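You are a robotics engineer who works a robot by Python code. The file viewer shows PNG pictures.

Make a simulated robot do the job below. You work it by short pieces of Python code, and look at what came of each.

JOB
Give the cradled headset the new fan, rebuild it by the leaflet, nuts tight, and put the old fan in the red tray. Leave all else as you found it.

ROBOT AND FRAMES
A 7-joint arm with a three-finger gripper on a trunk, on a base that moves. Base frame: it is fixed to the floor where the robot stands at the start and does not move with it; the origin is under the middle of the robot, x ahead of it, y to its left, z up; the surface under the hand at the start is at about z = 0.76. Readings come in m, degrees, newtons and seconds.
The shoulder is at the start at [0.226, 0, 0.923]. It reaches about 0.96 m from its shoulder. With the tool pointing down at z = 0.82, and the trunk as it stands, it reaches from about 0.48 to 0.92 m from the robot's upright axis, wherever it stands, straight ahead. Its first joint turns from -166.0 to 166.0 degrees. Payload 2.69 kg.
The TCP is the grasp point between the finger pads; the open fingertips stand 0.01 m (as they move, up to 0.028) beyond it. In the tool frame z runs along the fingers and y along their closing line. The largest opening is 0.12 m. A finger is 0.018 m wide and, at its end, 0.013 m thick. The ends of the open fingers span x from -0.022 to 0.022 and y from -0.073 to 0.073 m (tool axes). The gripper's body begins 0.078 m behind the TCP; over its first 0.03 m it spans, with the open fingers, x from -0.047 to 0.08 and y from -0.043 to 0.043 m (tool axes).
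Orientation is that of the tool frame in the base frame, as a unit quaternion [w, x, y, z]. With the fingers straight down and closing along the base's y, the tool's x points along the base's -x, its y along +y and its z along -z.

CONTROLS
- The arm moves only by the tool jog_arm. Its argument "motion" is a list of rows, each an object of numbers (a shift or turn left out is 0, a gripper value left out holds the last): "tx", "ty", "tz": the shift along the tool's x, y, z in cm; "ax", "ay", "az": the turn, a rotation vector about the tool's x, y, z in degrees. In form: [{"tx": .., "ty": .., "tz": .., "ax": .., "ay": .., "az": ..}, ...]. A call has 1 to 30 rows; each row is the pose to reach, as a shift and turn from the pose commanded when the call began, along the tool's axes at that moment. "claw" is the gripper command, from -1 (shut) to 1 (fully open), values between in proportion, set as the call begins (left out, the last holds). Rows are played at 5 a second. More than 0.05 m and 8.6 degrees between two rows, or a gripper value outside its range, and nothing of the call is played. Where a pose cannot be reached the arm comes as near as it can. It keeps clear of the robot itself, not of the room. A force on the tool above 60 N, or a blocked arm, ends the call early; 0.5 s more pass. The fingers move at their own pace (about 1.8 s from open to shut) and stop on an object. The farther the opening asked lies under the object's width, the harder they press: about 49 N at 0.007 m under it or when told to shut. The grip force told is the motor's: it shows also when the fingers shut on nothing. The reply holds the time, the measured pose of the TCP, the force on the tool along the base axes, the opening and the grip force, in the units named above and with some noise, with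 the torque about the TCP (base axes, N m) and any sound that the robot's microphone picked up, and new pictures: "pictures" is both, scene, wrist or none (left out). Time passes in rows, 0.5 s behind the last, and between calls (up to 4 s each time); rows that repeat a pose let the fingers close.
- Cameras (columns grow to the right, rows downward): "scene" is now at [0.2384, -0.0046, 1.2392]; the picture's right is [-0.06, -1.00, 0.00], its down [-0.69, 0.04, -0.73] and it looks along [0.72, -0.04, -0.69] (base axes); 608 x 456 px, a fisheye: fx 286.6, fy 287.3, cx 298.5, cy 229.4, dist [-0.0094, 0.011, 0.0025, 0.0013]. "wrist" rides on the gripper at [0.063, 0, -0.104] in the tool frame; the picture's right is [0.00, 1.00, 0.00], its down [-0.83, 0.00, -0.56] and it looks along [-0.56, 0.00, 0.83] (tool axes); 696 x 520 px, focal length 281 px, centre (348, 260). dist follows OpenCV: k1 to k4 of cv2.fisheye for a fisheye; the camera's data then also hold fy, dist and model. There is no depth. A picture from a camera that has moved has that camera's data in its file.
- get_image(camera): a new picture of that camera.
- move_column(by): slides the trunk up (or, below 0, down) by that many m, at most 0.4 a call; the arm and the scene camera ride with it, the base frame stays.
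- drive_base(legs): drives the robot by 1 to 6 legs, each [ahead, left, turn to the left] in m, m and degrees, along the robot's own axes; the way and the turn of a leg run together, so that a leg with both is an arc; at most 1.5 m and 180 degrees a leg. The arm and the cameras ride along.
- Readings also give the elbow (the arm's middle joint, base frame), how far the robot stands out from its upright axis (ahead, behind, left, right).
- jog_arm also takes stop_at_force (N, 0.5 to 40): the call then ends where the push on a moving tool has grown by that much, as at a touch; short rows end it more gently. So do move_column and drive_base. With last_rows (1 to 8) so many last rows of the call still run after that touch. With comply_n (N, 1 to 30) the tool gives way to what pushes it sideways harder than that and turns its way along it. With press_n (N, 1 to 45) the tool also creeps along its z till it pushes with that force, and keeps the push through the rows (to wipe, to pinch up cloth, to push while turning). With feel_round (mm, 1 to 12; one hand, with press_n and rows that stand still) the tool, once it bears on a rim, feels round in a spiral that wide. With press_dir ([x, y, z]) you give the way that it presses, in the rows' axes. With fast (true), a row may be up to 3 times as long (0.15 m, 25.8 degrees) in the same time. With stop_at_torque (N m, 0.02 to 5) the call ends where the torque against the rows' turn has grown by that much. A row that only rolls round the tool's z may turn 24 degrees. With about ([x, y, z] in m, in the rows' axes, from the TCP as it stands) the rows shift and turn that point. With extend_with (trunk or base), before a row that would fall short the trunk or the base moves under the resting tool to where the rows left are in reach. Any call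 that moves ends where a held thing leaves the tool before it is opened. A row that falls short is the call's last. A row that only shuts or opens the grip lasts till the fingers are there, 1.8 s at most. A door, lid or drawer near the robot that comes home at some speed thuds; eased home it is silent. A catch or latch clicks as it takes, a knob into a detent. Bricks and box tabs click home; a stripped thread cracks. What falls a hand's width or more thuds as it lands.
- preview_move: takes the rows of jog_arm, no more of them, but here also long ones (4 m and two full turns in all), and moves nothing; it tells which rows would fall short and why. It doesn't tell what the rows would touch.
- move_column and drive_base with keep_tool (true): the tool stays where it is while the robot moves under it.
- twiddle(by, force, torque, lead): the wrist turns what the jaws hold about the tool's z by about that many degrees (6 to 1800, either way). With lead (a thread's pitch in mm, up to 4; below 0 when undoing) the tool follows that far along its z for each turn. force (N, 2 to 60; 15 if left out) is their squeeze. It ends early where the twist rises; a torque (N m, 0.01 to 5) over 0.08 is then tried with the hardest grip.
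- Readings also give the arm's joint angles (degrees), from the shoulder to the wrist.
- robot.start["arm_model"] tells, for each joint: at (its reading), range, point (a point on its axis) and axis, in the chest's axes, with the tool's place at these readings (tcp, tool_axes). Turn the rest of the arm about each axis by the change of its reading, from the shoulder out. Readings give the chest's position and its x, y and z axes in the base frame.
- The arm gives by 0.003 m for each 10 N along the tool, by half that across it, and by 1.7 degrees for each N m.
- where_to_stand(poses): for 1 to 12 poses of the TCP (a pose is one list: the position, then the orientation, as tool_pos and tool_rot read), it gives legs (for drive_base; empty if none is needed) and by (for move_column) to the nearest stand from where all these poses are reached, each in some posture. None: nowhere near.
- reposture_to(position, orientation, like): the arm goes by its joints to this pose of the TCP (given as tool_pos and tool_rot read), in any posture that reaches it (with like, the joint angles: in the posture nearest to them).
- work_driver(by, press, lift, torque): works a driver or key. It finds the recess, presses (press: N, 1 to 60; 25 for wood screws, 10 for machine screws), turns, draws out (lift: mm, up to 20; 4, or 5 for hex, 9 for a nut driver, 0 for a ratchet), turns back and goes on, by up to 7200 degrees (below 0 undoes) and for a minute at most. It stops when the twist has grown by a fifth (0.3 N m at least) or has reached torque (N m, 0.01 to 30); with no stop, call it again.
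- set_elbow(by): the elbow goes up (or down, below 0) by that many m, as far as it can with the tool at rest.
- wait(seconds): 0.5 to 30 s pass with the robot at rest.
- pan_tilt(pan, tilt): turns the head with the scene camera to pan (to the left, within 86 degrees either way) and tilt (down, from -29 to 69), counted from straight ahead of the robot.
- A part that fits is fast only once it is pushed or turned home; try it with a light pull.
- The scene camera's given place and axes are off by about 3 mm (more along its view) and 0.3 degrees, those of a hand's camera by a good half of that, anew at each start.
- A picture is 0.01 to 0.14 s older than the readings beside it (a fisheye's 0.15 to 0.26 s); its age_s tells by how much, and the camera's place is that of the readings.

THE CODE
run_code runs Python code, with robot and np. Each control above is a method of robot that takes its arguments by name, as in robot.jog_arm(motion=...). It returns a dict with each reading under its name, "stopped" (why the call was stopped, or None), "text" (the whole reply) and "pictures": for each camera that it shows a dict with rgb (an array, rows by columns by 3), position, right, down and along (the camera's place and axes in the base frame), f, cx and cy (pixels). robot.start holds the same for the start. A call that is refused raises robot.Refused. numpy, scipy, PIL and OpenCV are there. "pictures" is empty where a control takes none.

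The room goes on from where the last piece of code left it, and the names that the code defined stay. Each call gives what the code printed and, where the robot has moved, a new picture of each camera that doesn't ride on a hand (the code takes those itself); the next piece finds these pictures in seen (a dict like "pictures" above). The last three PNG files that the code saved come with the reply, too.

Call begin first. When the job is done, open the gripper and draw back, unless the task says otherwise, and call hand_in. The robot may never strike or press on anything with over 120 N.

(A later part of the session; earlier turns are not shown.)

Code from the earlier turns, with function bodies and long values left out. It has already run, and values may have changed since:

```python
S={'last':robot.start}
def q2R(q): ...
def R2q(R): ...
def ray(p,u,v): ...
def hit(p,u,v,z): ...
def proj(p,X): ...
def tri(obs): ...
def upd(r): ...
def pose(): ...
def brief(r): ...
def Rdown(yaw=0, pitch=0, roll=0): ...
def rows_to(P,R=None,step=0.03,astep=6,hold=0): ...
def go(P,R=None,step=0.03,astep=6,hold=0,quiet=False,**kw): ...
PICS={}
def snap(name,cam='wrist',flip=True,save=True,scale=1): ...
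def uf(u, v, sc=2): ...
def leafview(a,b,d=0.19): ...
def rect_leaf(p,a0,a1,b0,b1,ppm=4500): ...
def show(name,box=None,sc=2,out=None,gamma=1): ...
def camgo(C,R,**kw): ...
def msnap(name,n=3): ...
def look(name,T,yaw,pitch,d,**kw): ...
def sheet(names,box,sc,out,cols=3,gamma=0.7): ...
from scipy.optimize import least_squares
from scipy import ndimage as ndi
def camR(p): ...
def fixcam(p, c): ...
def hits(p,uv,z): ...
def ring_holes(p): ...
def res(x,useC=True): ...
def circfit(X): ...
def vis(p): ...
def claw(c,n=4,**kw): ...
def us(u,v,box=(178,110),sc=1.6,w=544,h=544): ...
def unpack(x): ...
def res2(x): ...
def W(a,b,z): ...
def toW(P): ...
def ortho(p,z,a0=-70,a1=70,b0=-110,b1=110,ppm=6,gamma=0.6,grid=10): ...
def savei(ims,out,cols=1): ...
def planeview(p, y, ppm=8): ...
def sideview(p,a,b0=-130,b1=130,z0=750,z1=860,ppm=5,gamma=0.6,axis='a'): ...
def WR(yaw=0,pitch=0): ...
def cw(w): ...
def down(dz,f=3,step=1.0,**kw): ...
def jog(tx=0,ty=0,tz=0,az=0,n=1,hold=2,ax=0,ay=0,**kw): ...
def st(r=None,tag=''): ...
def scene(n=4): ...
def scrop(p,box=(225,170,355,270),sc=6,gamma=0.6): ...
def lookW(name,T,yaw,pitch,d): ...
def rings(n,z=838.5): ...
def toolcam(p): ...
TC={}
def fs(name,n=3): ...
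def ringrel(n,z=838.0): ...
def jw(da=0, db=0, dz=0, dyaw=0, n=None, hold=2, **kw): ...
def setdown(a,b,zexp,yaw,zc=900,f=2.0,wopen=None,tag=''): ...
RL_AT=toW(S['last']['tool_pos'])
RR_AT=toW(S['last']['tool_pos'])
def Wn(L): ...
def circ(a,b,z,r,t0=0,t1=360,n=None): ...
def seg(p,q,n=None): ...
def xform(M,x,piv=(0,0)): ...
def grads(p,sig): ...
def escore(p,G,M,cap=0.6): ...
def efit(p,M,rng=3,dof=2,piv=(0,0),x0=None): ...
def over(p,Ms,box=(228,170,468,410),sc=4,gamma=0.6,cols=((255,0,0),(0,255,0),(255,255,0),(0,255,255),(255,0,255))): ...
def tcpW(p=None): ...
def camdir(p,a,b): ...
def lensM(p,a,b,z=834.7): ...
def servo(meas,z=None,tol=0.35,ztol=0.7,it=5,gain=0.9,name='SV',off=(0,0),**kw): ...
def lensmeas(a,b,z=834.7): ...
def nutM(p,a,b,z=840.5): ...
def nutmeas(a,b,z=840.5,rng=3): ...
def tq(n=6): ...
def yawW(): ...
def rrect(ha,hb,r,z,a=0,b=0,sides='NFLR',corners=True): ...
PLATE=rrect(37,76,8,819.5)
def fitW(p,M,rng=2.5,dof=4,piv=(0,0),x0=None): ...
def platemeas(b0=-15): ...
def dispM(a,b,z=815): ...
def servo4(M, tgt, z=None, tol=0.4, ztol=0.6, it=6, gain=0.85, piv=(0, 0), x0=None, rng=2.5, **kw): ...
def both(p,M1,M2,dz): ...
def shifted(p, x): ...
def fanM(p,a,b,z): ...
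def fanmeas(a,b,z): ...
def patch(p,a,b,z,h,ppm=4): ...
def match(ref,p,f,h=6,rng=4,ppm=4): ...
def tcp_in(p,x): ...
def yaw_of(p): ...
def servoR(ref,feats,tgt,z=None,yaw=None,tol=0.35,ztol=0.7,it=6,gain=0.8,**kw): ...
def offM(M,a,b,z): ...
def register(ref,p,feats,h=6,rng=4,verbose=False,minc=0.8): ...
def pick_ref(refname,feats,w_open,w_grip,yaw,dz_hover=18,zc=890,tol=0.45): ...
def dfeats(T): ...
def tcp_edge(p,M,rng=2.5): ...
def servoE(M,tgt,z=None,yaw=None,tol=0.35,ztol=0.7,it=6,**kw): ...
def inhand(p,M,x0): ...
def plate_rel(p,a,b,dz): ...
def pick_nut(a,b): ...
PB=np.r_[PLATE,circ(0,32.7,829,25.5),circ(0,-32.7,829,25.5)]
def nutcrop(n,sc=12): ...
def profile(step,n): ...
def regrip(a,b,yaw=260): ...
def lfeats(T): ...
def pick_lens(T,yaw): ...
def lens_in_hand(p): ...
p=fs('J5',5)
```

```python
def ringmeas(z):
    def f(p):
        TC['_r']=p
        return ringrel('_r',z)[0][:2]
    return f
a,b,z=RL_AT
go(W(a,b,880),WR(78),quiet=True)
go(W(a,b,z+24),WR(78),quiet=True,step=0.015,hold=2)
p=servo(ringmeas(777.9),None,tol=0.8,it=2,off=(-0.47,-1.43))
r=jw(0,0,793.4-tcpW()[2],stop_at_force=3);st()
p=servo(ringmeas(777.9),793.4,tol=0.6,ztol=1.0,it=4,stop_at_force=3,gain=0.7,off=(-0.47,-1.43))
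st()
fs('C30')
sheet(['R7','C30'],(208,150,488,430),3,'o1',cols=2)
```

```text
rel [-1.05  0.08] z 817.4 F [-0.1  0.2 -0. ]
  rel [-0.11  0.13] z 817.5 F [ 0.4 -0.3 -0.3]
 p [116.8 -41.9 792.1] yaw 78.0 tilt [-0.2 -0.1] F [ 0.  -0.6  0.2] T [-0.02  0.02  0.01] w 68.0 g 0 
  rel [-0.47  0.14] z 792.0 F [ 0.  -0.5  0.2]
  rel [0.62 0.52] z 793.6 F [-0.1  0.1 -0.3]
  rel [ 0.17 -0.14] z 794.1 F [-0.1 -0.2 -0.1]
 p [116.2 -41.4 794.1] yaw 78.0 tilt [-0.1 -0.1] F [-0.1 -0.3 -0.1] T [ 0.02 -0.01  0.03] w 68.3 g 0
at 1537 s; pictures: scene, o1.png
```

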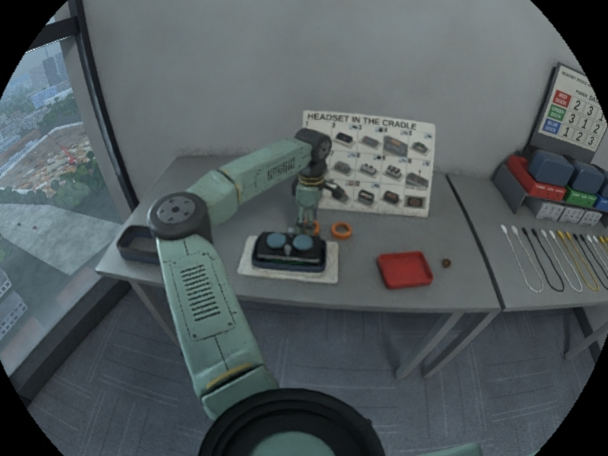

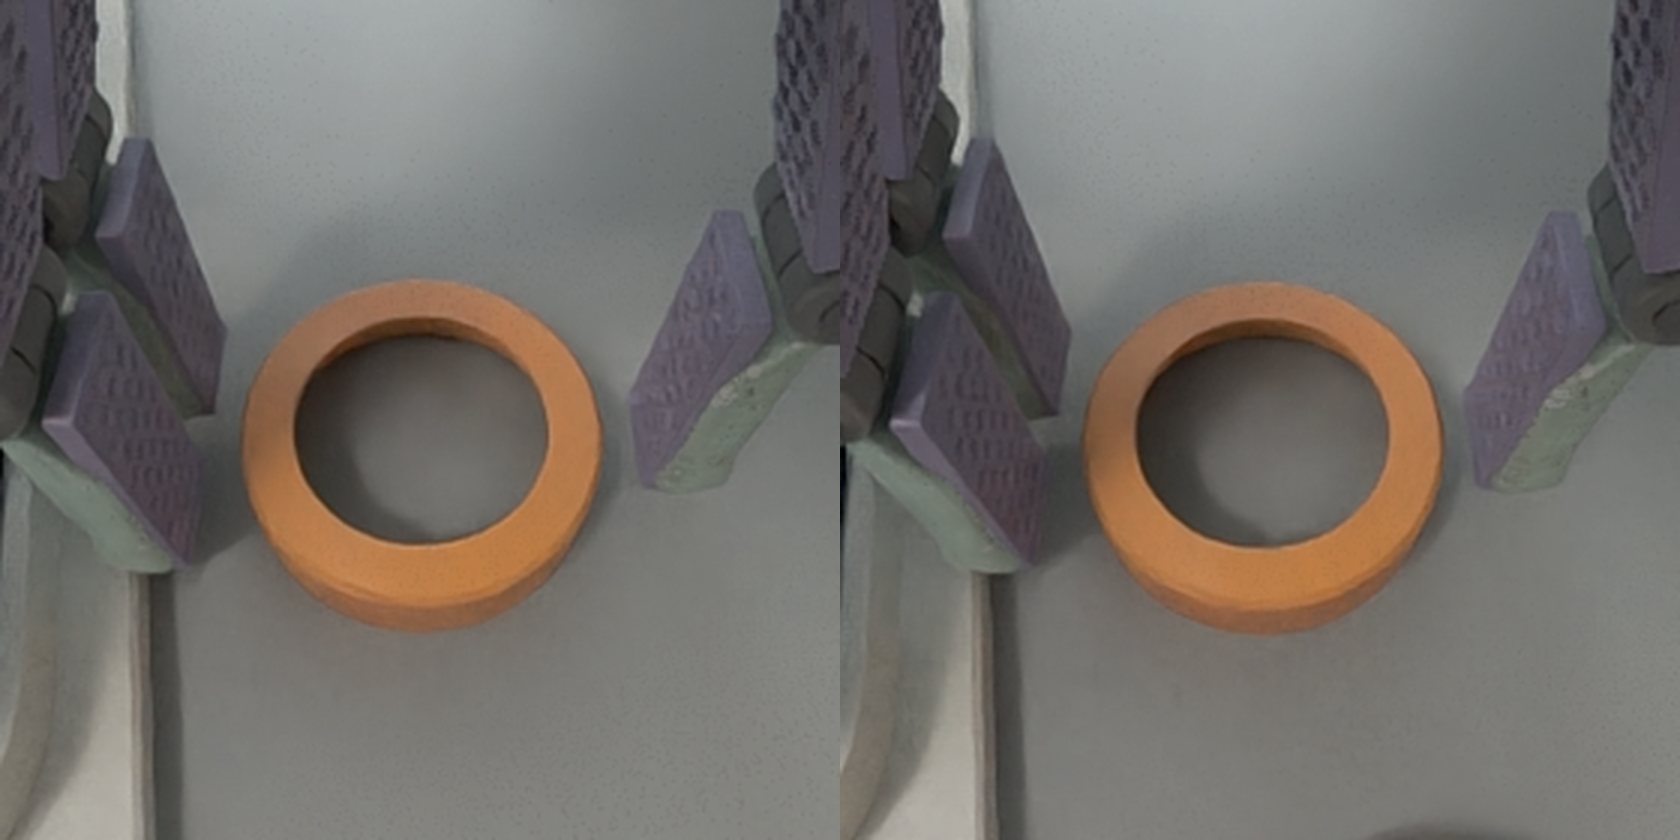

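```python
claw(cw(54),6);st()
jw(0,0,15);st()
go(W(RL_AT[0],RL_AT[1],900),WR(78),quiet=True)
go(W(0,32.7,900),WR(78),quiet=True)
go(W(0,32.7,872),WR(78),quiet=True,step=0.012,hold=2);st()
p=fs('C31',4)
print(ringrel('C31',tcpW(p)[2]-15.5), ringrel('R5',tcpW(TC['R5'])[2]-15.5))
ims=[]
for n in ['R3','R5','C31']:
    print(n,tcp_edge(TC[n],PLATE,3));ims.append(over(TC[n],[S['fit']],box=(208,200,488,520),sc=2.3))
savei(ims,'o1',cols=3)
```

```text
p [116.2 -41.4 794.4] yaw 78.0 tilt [-0.1  0.1] F [-0.   0.1  0.2] T [ 0.   -0.01  0.01] w 57.5 g 19 
 p [116.2 -40.9 809.1] yaw 78.0 tilt [-0.1 -0.1] F [ 0.  -0.2  0.4] T [-0.01  0.02  0.  ] w 57.5 g 19 
 p [ -0.   34.7 871.4] yaw 77.9 tilt [-0.2  0.1] F [-0.5  0.  -0.2] T [ 0.02  0.03 -0.01] w 57.5 g 19 
[array([-0.77, -1.72, 19.26])] [array([-0.6 , -1.19, 19.4 ])]
R3 (array([ -0.1313,  31.458 , 854.7871]), np.float64(78.43015510378301), np.float64(1.3370463243171278))
R5 (array([ -0.7612,  29.463 , 872.8647]), np.float64(78.60383378302521), np.float64(1.2295261986909338))
C31 (array([ -0.0146,  31.7435, 871.5742]), np.float64(78.92861275727512), np.float64(1.2540786811831093))
at 1544 s; pictures: scene, o1.png
```

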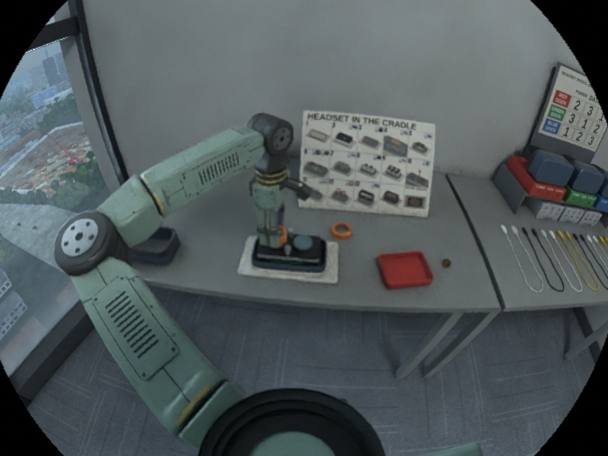

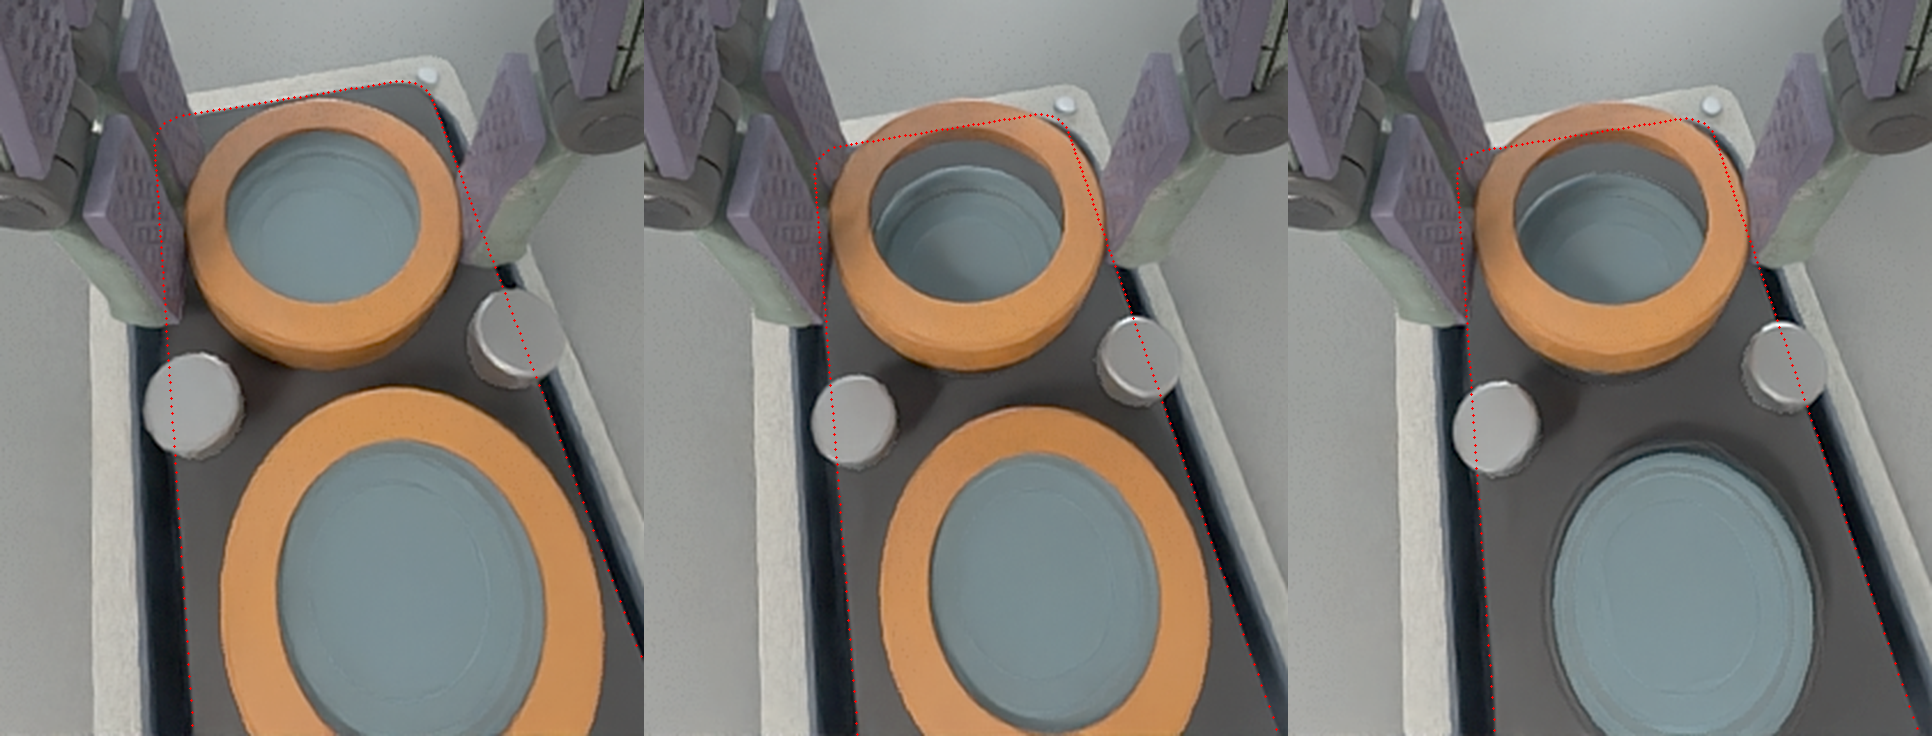

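```python
print(PLATE.shape)
def nut_c(p,a):
    g=p['rgb'].astype(float).mean(2)
    # radial edge search on the side that faces away from the camera
    d=camdir(p,a,0);best=None
    out=[]
    for ang in np.radians(np.arange(0,360,6)):
        rr=np.linspace(4,12,81)
        L=np.stack([a+rr*np.cos(ang),rr*np.sin(ang),np.full(81,840.0)],1)
        uv=proj(p,Wn(L));v=ndi.map_coordinates(g,[uv[:,1],uv[:,0]],order=1)
        dv=ndi.gaussian_filter1d(v,3,order=1);i=np.argmin(dv);out.append(L[i,:2])
    out=np.array(out)
    o=least_squares(lambda x:np.hypot(out[:,0]-x[0],out[:,1]-x[1])-x[2],[a,0,8],loss='soft_l1',f_scale=0.2)
    return o.x
for n in ['R3','R5','C31','M2','C24']:
    p=TC[n];c1=nut_c(p,-30);c2=nut_c(p,30);print(n,c1.round(2),c2.round(2),'tcp rel mid',(tcpW(p)[:2]-(c1+c2)[:2]/2).round(2),'sep %.2f'%np.linalg.norm((c1-c2)[:2]))
```

```text
(288, 6)
R3 [-29.47  -0.21   8.05] [30.07 -0.46  8.15] tcp rel mid [ 0.3  32.59] sep 59.54
R5 [-30.08   0.34   8.02] [29.89  0.06  8.45] tcp rel mid [-0.4  31.98] sep 59.96
C31 [-30.33   1.56   8.02] [30.68  1.32  8.95] tcp rel mid [-0.28 33.24] sep 61.01
M2 [-31.01   1.64   8.13] [28.88  1.52  8.2 ] tcp rel mid [-0.   33.44] sep 59.89
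C24 [-28.95  -0.51   8.02] [30.49 -0.77  8.23] tcp rel mid [-0.84 31.47] sep 59.44
at 1544 s; pictures: none, as the robot has not moved
```

```python
def nutfix(p):
    M=np.r_[nutM(p,-30,0,840.5),nutM(p,30,0,840.5)]
    x,s=efit(p,M,rng=3);return tcpW(p)[:2]-x
for n in ['R3','R4','R5','C31','R9','R10']: print(n,nutfix(TC[n]).round(2))
T=nutfix(TC['R3'])
p=servo(lambda p:T-nutfix(p),866,tol=0.4,ztol=1,it=4,gain=0.6,stop_at_force=3)
r=down(14,3,0.5);st()
p=fs('C32');print(nutfix(p),ringrel('C32',tcpW(p)[2]-16.3))
sheet(['R3','C32'],(208,150,488,430),3,'o1',cols=2)
```

```text
R3 [ 0.15 32.54]
R4 [-0.01 32.28]
R5 [-0.16 31.96]
C31 [ 0.33 33.23]
R9 [ -0.19 -34.86]
R10 [  0.11 -34.44]
  rel [-0.2  -0.68] z 871.4 F [-0.1  0.4  0. ]
  rel [-0.48 -0.93] z 865.8 F [0.1 0.1 0.1]
  rel [0.47 0.48] z 866.5 F [-0.2 -0.1 -0.1]
  rel [-0.65  0.01] z 865.4 F [ 0.2  0.  -0.1]
 p [  1.1  31.1 854.2] yaw 78.0 tilt [0.1 0.1] F [-1.9 -0.9  1.9] T [-0.07 -0.13  0.03] w 57.5 g 19 heard: snap
[ 0.1652 32.4359] [array([-0.31, -0.36, 20.02])]
at 1555 s; pictures: scene, o1.png
```

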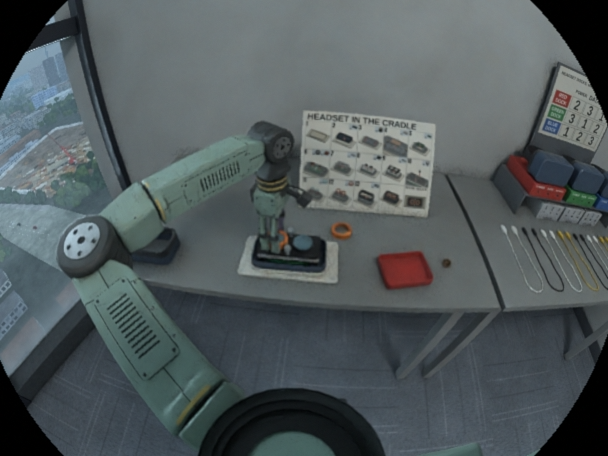

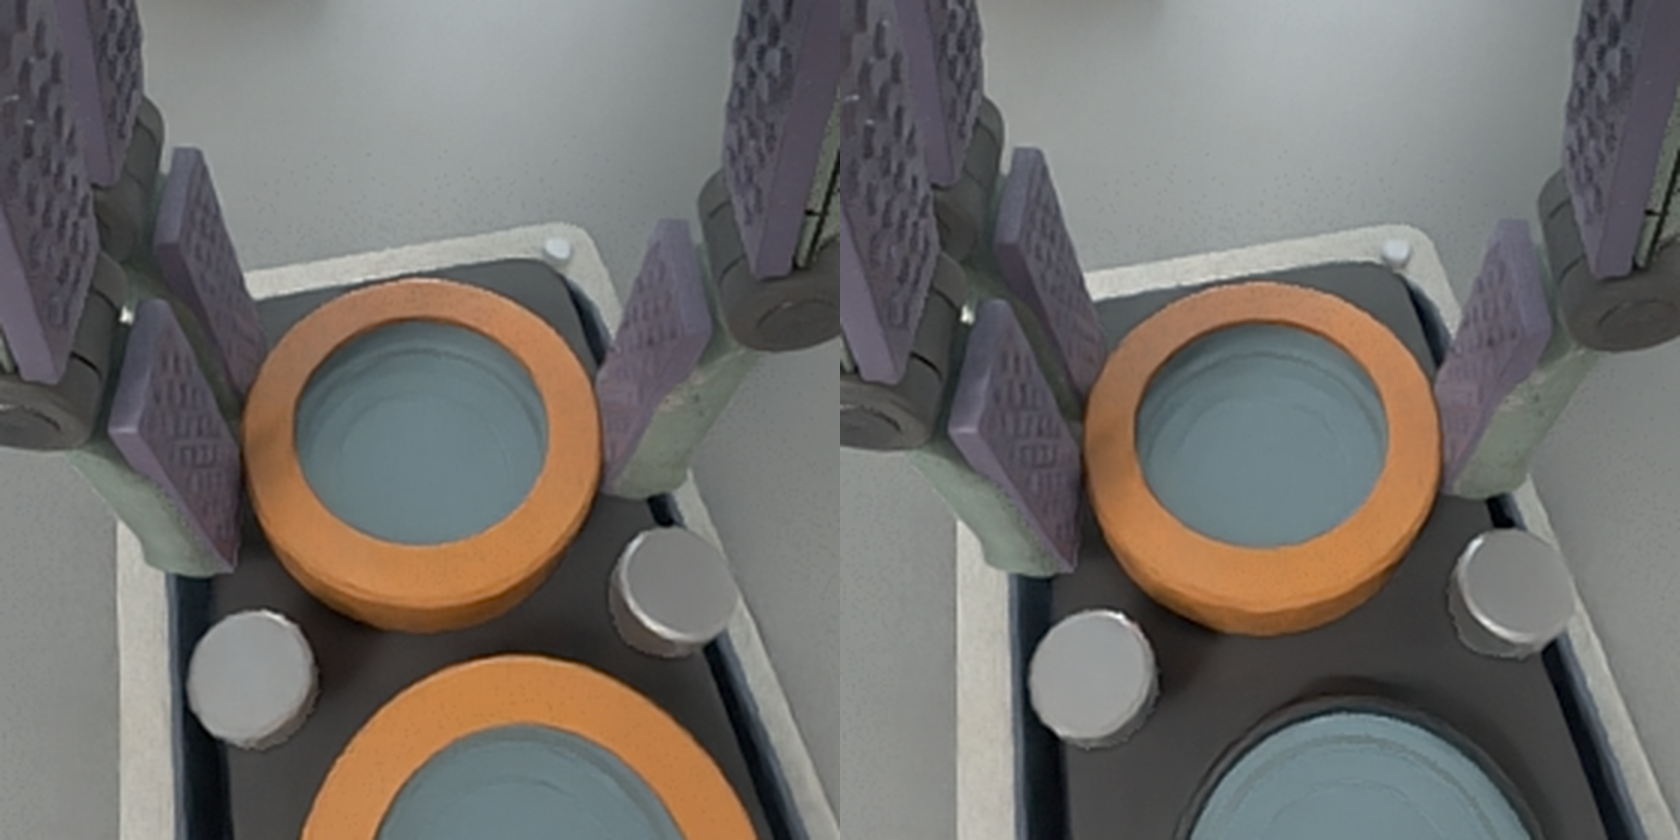

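```python
r=down(3,4,0.4);st()
jog(tz=-1.5);st()
claw(cw(68),6);st()
fs('C33')
jw(0,0,20);st()
go(W(0,32,900),WR(78),quiet=True)
a,b,z=RR_AT
go(W(a,b,900),WR(90),quiet=True)
go(W(a,b,z+24),WR(90),quiet=True,step=0.015,hold=2)
p=servo(ringmeas(777.1),None,tol=0.8,it=2,off=(-0.16,0.34))
r=jw(0,0,793.0-tcpW()[2],stop_at_force=3);st()
p=servo(ringmeas(777.1),792.8,tol=0.6,ztol=1.0,it=4,stop_at_force=3,gain=0.7,off=(-0.16,0.34))
st()
fs('C34')
sheet(['R2','C33','R12','C34'],(208,150,488,430),2.5,'o1',cols=2)
```

```text
p [  1.   31.3 854.2] yaw 78.0 tilt [ 0.2 -0.1] F [-0.5 -1.1 -0.4] T [-0.04 -0.12  0.03] w 57.5 g 18 stopped in row 5: the force on the tool changed by as much as was asked; the commanded pose now lies on the row's line, as far along as the tool got
 p [  1.4  31.3 854.4] yaw 78.2 tilt [0. 0.] F [-1.  -0.3 -1.9] T [ 0.   -0.02  0.  ] w 57.5 g 18 
 p [  0.6  31.9 854.7] yaw 78.2 tilt [0. 0.] F [-0.2  0.1 -0.4] T [ 0.04 -0.01 -0.01] w 67.5 g 0 
 p [  1.2  31.8 876.2] yaw 78.2 tilt [0. 0.] F [0.2 0.  0.4] T [ 0.03  0.01 -0.01] w 67.5 g 0 
  rel [-1.63  1.25] z 817.5 F [ 0.  -0.4  0.1]
  rel [-0.58  0.74] z 818.4 F [0.2 0.  0.2]
 p [ 116.3 -135.   791.1] yaw 90.0 tilt [-0.1 -0.3] F [-0.1  0.1 -0.2] T [-0.02  0.02 -0.03] w 67.5 g 0 
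  rel [-0.92 -0.28] z 791.3 F [0.1 0.2 0.2]
  rel [-0.11 -0.55] z 791.4 F [-0.3 -0.  -0.3]
  rel [-0.02 -0.35] z 792.9 F [ 0.2  0.2 -0. ]
 p [ 114.9 -134.5  792.9] yaw 90.0 tilt [-0.1 -0.3] F [ 0.2  0.3 -0. ] T [ 0.01 -0.02  0.02] w 67.5 g 0
at 1571 s; pictures: scene, o1.png
```

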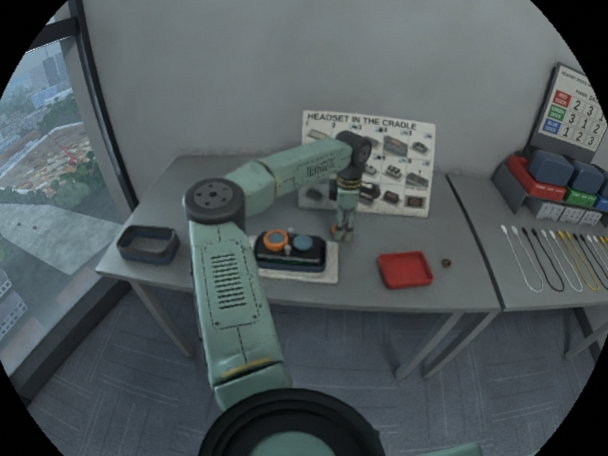

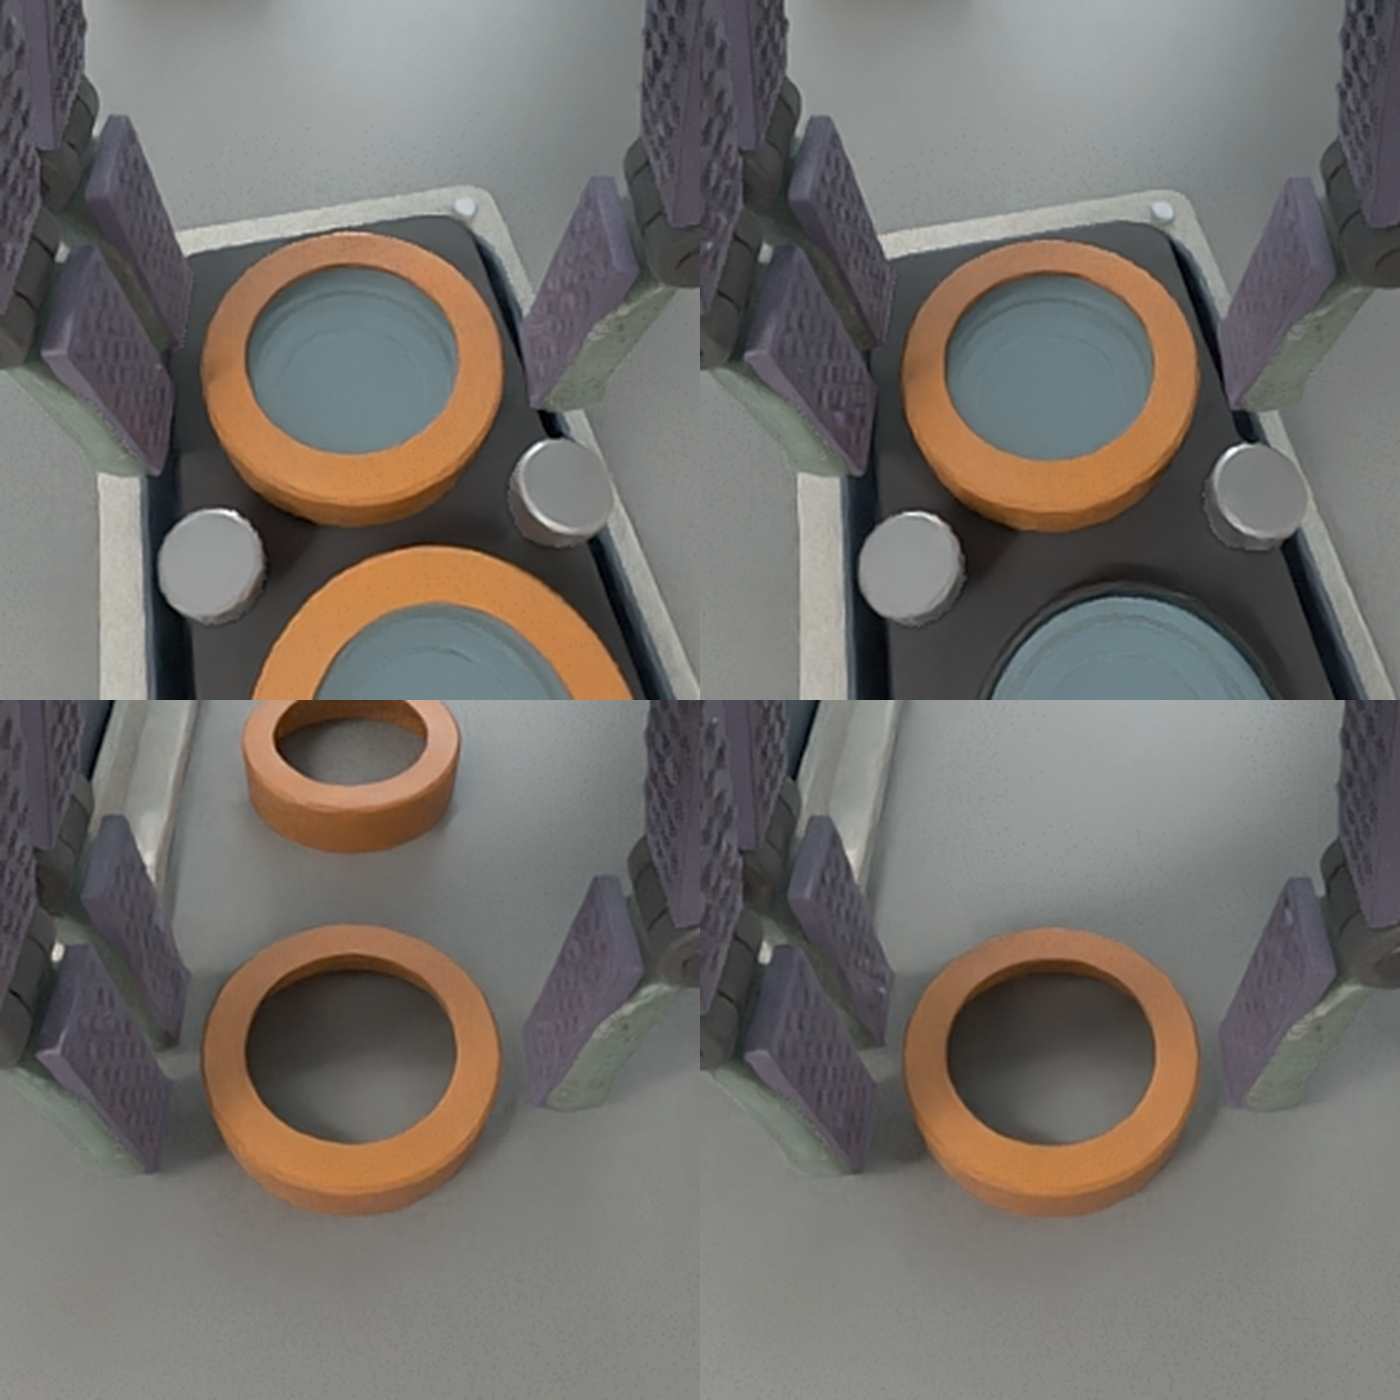

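```python
claw(cw(54),6);st()
jw(0,0,15);st()
go(W(RR_AT[0],RR_AT[1],900),WR(90),quiet=True)
go(W(0,-34.3,900),WR(102),quiet=True)
go(W(0,-34.3,872),WR(102),quiet=True,step=0.012,hold=2);st()
p=fs('C35',4)
print(ringrel('C35',tcpW(p)[2]-15.5)[0], ringrel('R11',tcpW(TC['R11'])[2]-15.5)[0])
ims=[]
for n in ['R10','R11','C35']:
    print(n,tcp_edge(TC[n],PLATE,3),nutfix(TC[n]));ims.append(over(TC[n],[S['fit']],box=(208,150,488,470),sc=2.3))
savei(ims,'o1',cols=3)
```

```text
p [ 114.9 -134.5  792.9] yaw 90.0 tilt [-0.1 -0.3] F [-0.3  0.2  0.1] T [ 0.01  0.   -0.01] w 57.2 g 18 
 p [ 116.  -135.3  810.5] yaw 90.0 tilt [-0.1 -0.3] F [-0.   0.4 -0.1] T [ 0.01 -0.01 -0.02] w 57.2 g 19 
 p [  0.3 -34.5 871. ] yaw 102.0 tilt [0.3 0.2] F [-0.2  0.1 -0.1] T [-0.03  0.02 -0.04] w 57.2 g 19 
[-0.29 -0.34 19.03] [-0.5   0.53 19.4 ]
R10 (array([  0.5224, -35.0015, 853.1326]), np.float64(101.96575432000976), np.float64(1.995231847936068)) [  0.114  -34.4409]
R11 (array([ -0.1328, -36.024 , 897.7878]), np.float64(101.88691612048163), np.float64(2.1873173552462237)) [ -1.9784 -35.0037]
C35 (array([  1.5206, -34.4591, 871.8119]), np.float64(102.5816076886334), np.float64(1.8862967304920124)) [  0.5333 -33.8644]
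at 1578 s; pictures: scene, o1.png
```

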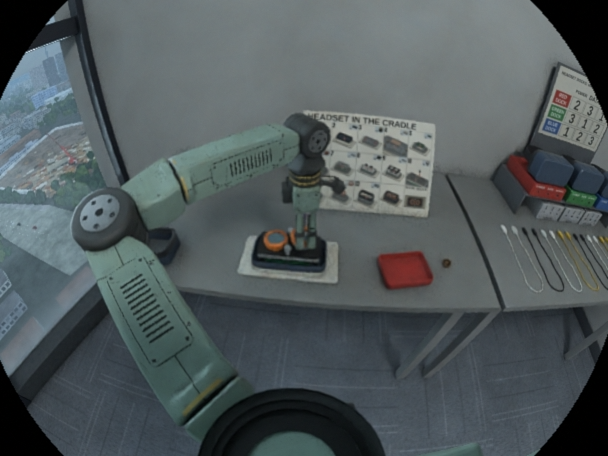

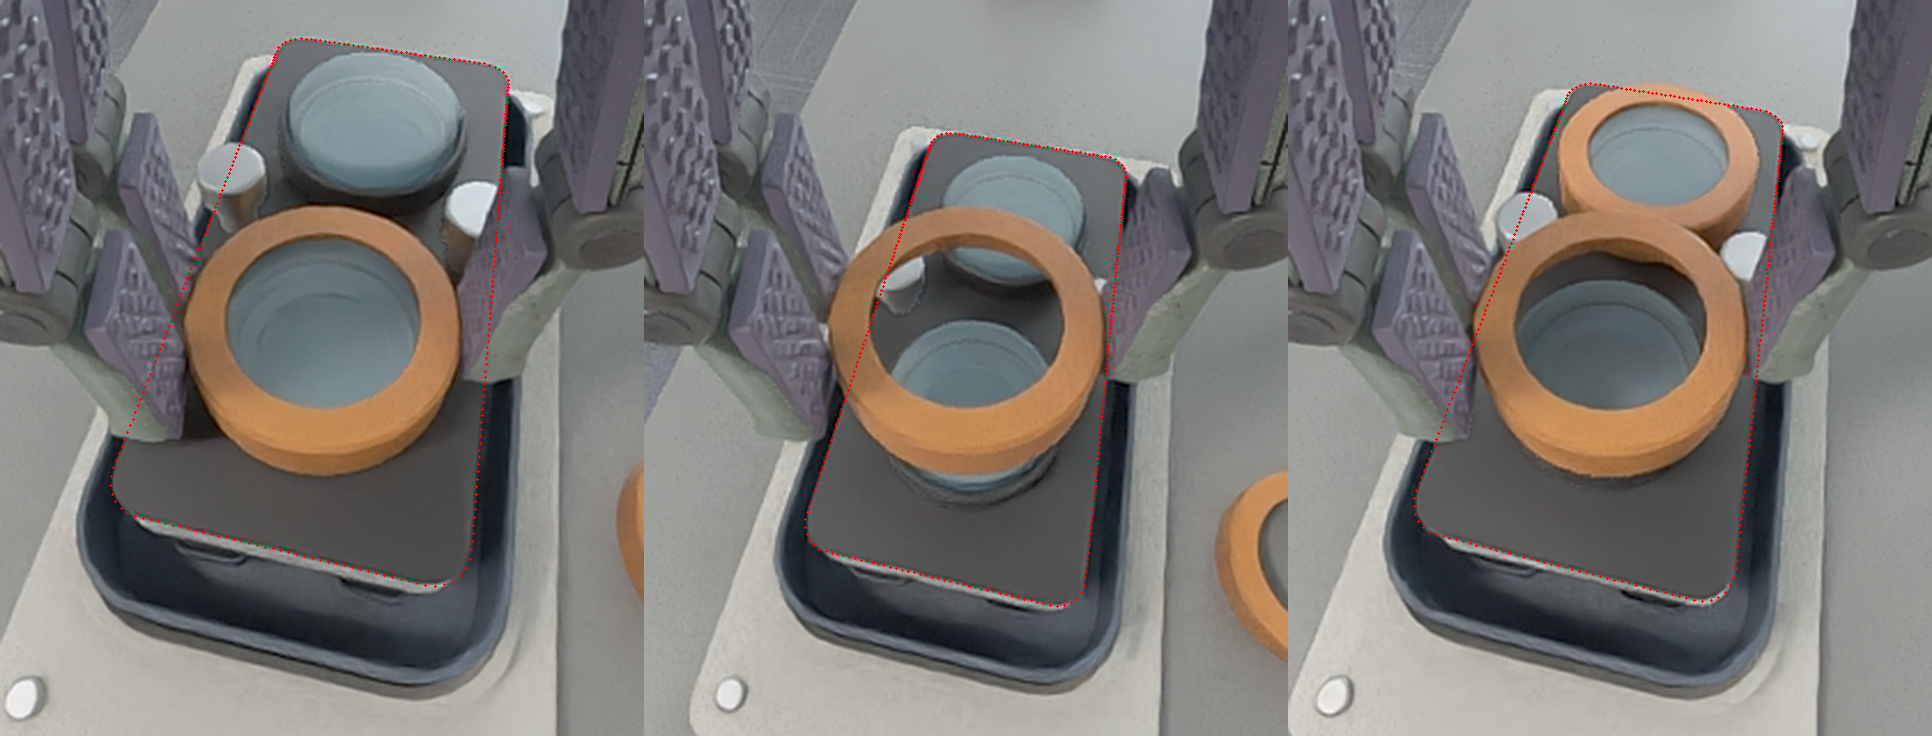

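```python
p=servoE(PLATE,(0.5,-34.6),865,102.0,it=5,tol=0.45,ztol=1.0,stop_at_force=3)
r=down(15,3,0.5);st()
p=fs('C36');print(tcp_edge(p,PLATE,3),ringrel('C36',tcpW(p)[2]-15.5)[0])
sheet(['R10','C36'],(208,150,488,430),3,'o1',cols=2)
```

```text
rel [-1.04 -0.15] z 871.9 dyaw -0.58 s 1.86 F [-0.1 -0.2 -0. ]
  rel [-0.51  0.04] z 866.7 dyaw -0.11 s 1.95 F [-0.2  0.2 -0.2]
  rel [-0.54 -1.18] z 865.6 dyaw -0.08 s 1.93 F [ 0.2 -0.2  0.4]
  rel [0.39 1.1 ] z 864.2 dyaw -0.11 s 1.93 F [-0.3 -0.5  0.2]
  rel [0.41 1.  ] z 864.2 dyaw -0.07 s 1.93 F [-0.3 -0.   0.3]
 p [  1.3 -34.9 853.6] yaw 101.5 tilt [-0.1 -0.1] F [ 0.1 -0.7  1.1] T [-0.1   0.15 -0.01] w 57.2 g 19 heard: snap stopped in row 23: the force on the tool changed by as much as was asked; the commanded pose now lies on the row's line, as far along as the tool got
(array([ -0.5231, -34.9274, 854.0635]), np.float64(101.25603293263843), np.float64(1.7517188118109617)) [-0.58  1.05 19.91]
at 1589 s; pictures: scene, o1.png
```

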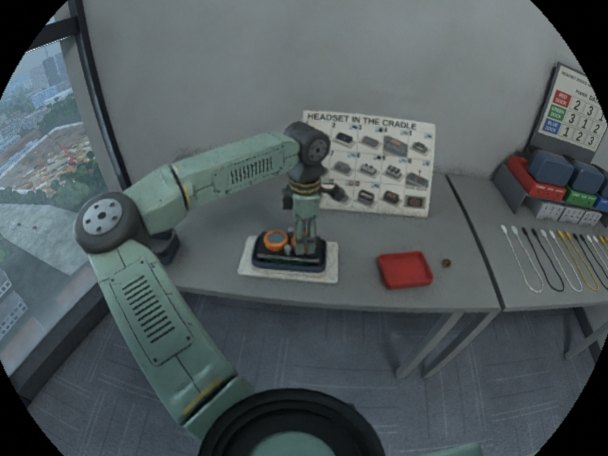

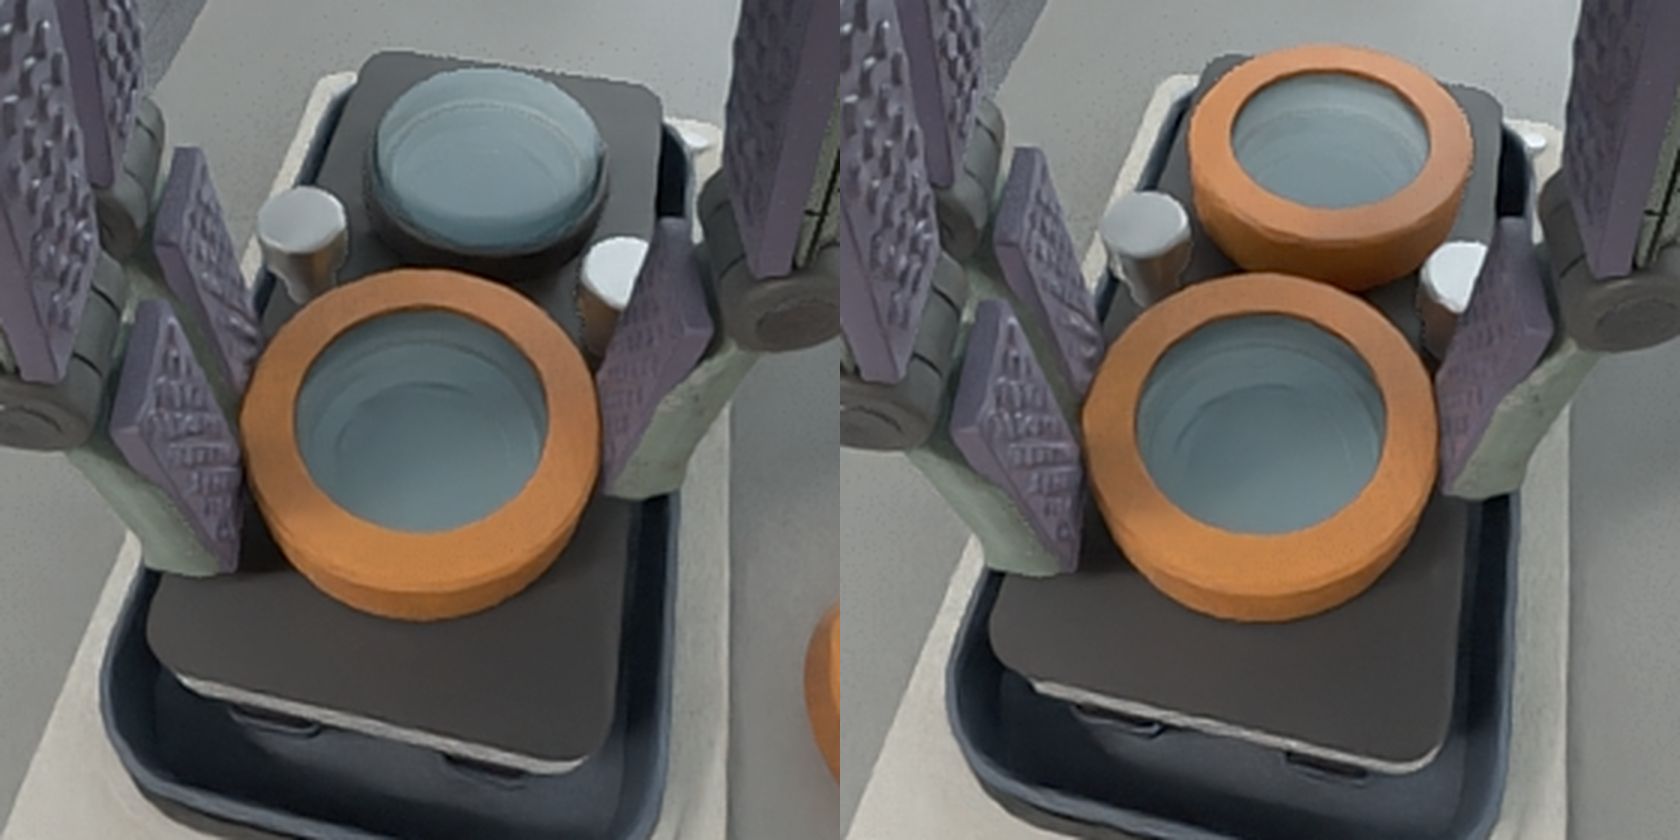

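```python
r=down(3,4,0.4);st()
jog(tz=-0.8);st()
claw(cw(68),6);st()
jw(0,0,20);st()
go(W(0,-20,910),WR(90),quiet=True)
go(W(-60,0,910),WR(20,10),quiet=True,claw=1)
print(tcpW(TC['I4']).round(1))
go(W(-100,0,865),WR(0,25),quiet=True,hold=2);st()
p=fs('J6',5)
savei([sideview(TC['I4'],-29,-100,100,775,860,ppm=8),sideview(p,-29,-100,100,775,860,ppm=8)],'o1')
sheet(['G5','G6','G7','G4'],(0,0,696,520),1.3,'o2',cols=2)
for n in ['G1','G2','G3','G4','G5','G6','G7']: print(n,tcpW(TC[n]).round(1),round(yaw_of(TC[n]),1))
```

```text
p [  1.1 -34.9 853.6] yaw 101.5 tilt [-0.1  0.1] F [0.8 0.1 0.3] T [0.   0.05 0.06] w 57.2 g 19 stopped in row 5: the force on the tool changed by as much as was asked; the commanded pose now lies on the row's line, as far along as the tool got
 p [  0.8 -34.9 853.8] yaw 101.6 tilt [ 0.2 -0.1] F [ 2.6  0.1 -2.4] T [-0.   -0.05  0.03] w 57.2 g 19 
 p [  0.3 -34.6 855.4] yaw 101.5 tilt [ 0.2 -0.1] F [ 0.3  0.  -0.2] T [ 0.   -0.03  0.02] w 67.5 g 0 
 p [ -0.7 -36.1 878.2] yaw 101.5 tilt [0.2 0. ] F [ 0.2  0.1 -0.1] T [ 0.01 -0.01  0.  ] w 67.5 g 0 
Traceback (most recent call last):
  File "code121", line 8, in <module>
    print(tcpW(TC['I4']).round(1))
               ~~^^^^^^
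KeyError: 'I4'
at 1598 s; pictures: scene
```

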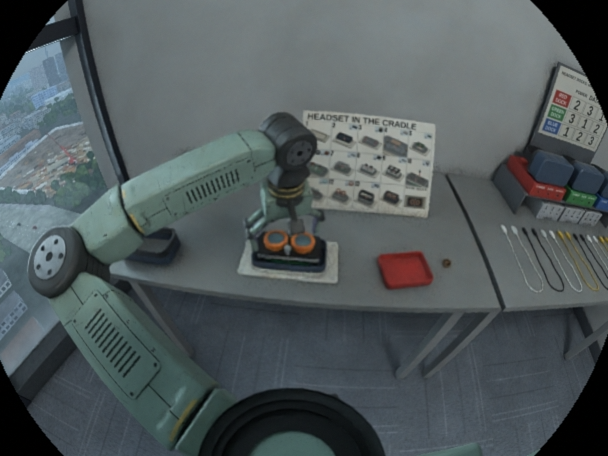

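```python
for n in PICS:
    if n not in TC:
        try: TC[n]=toolcam(PICS[n])
        except Exception as e: print(n,e)
go(W(-100,0,865),WR(0,25),quiet=True,hold=2);st()
p=fs('J6',5)
savei([sideview(TC['I4'],-29,-100,100,775,860,ppm=8),sideview(p,-29,-100,100,775,860,ppm=8)],'o1')
sheet(['G5','G6','G7','G4'],(0,0,696,520),1.3,'o2',cols=2)
for n in ['G1','G2','G3','G4','G5','G6','G7']: print(n,tcpW(TC[n]).round(1),round(yaw_of(TC[n]),1))
```

```text
a 'tR'
L1 'tR'
L2 'tR'
L3 'tR'
L4 'tR'
H1 'tR'
 p [-98.1  -0.8 865.4] yaw 0.3 tilt [24.2 -0.3] F [-0.2 -0.3 -0.6] T [0. 0. 0.] w 120.1 g 0 
G1 [ -0.6  -0.4 865.1] 90.0
G2 [ -1.7   0.9 832.3] 90.0
G3 [ -1.7   0.8 832.6] 90.1
G4 [  0.6   0.4 838.5] 90.0
G5 [ -0.5  -1.6 831. ] 90.3
G6 [ -0.5  -0.7 838.7] 89.9
G7 [-18.8 410.6 797.2] 90.4
at 1600 s; pictures: scene, o1.png, o2.png
```

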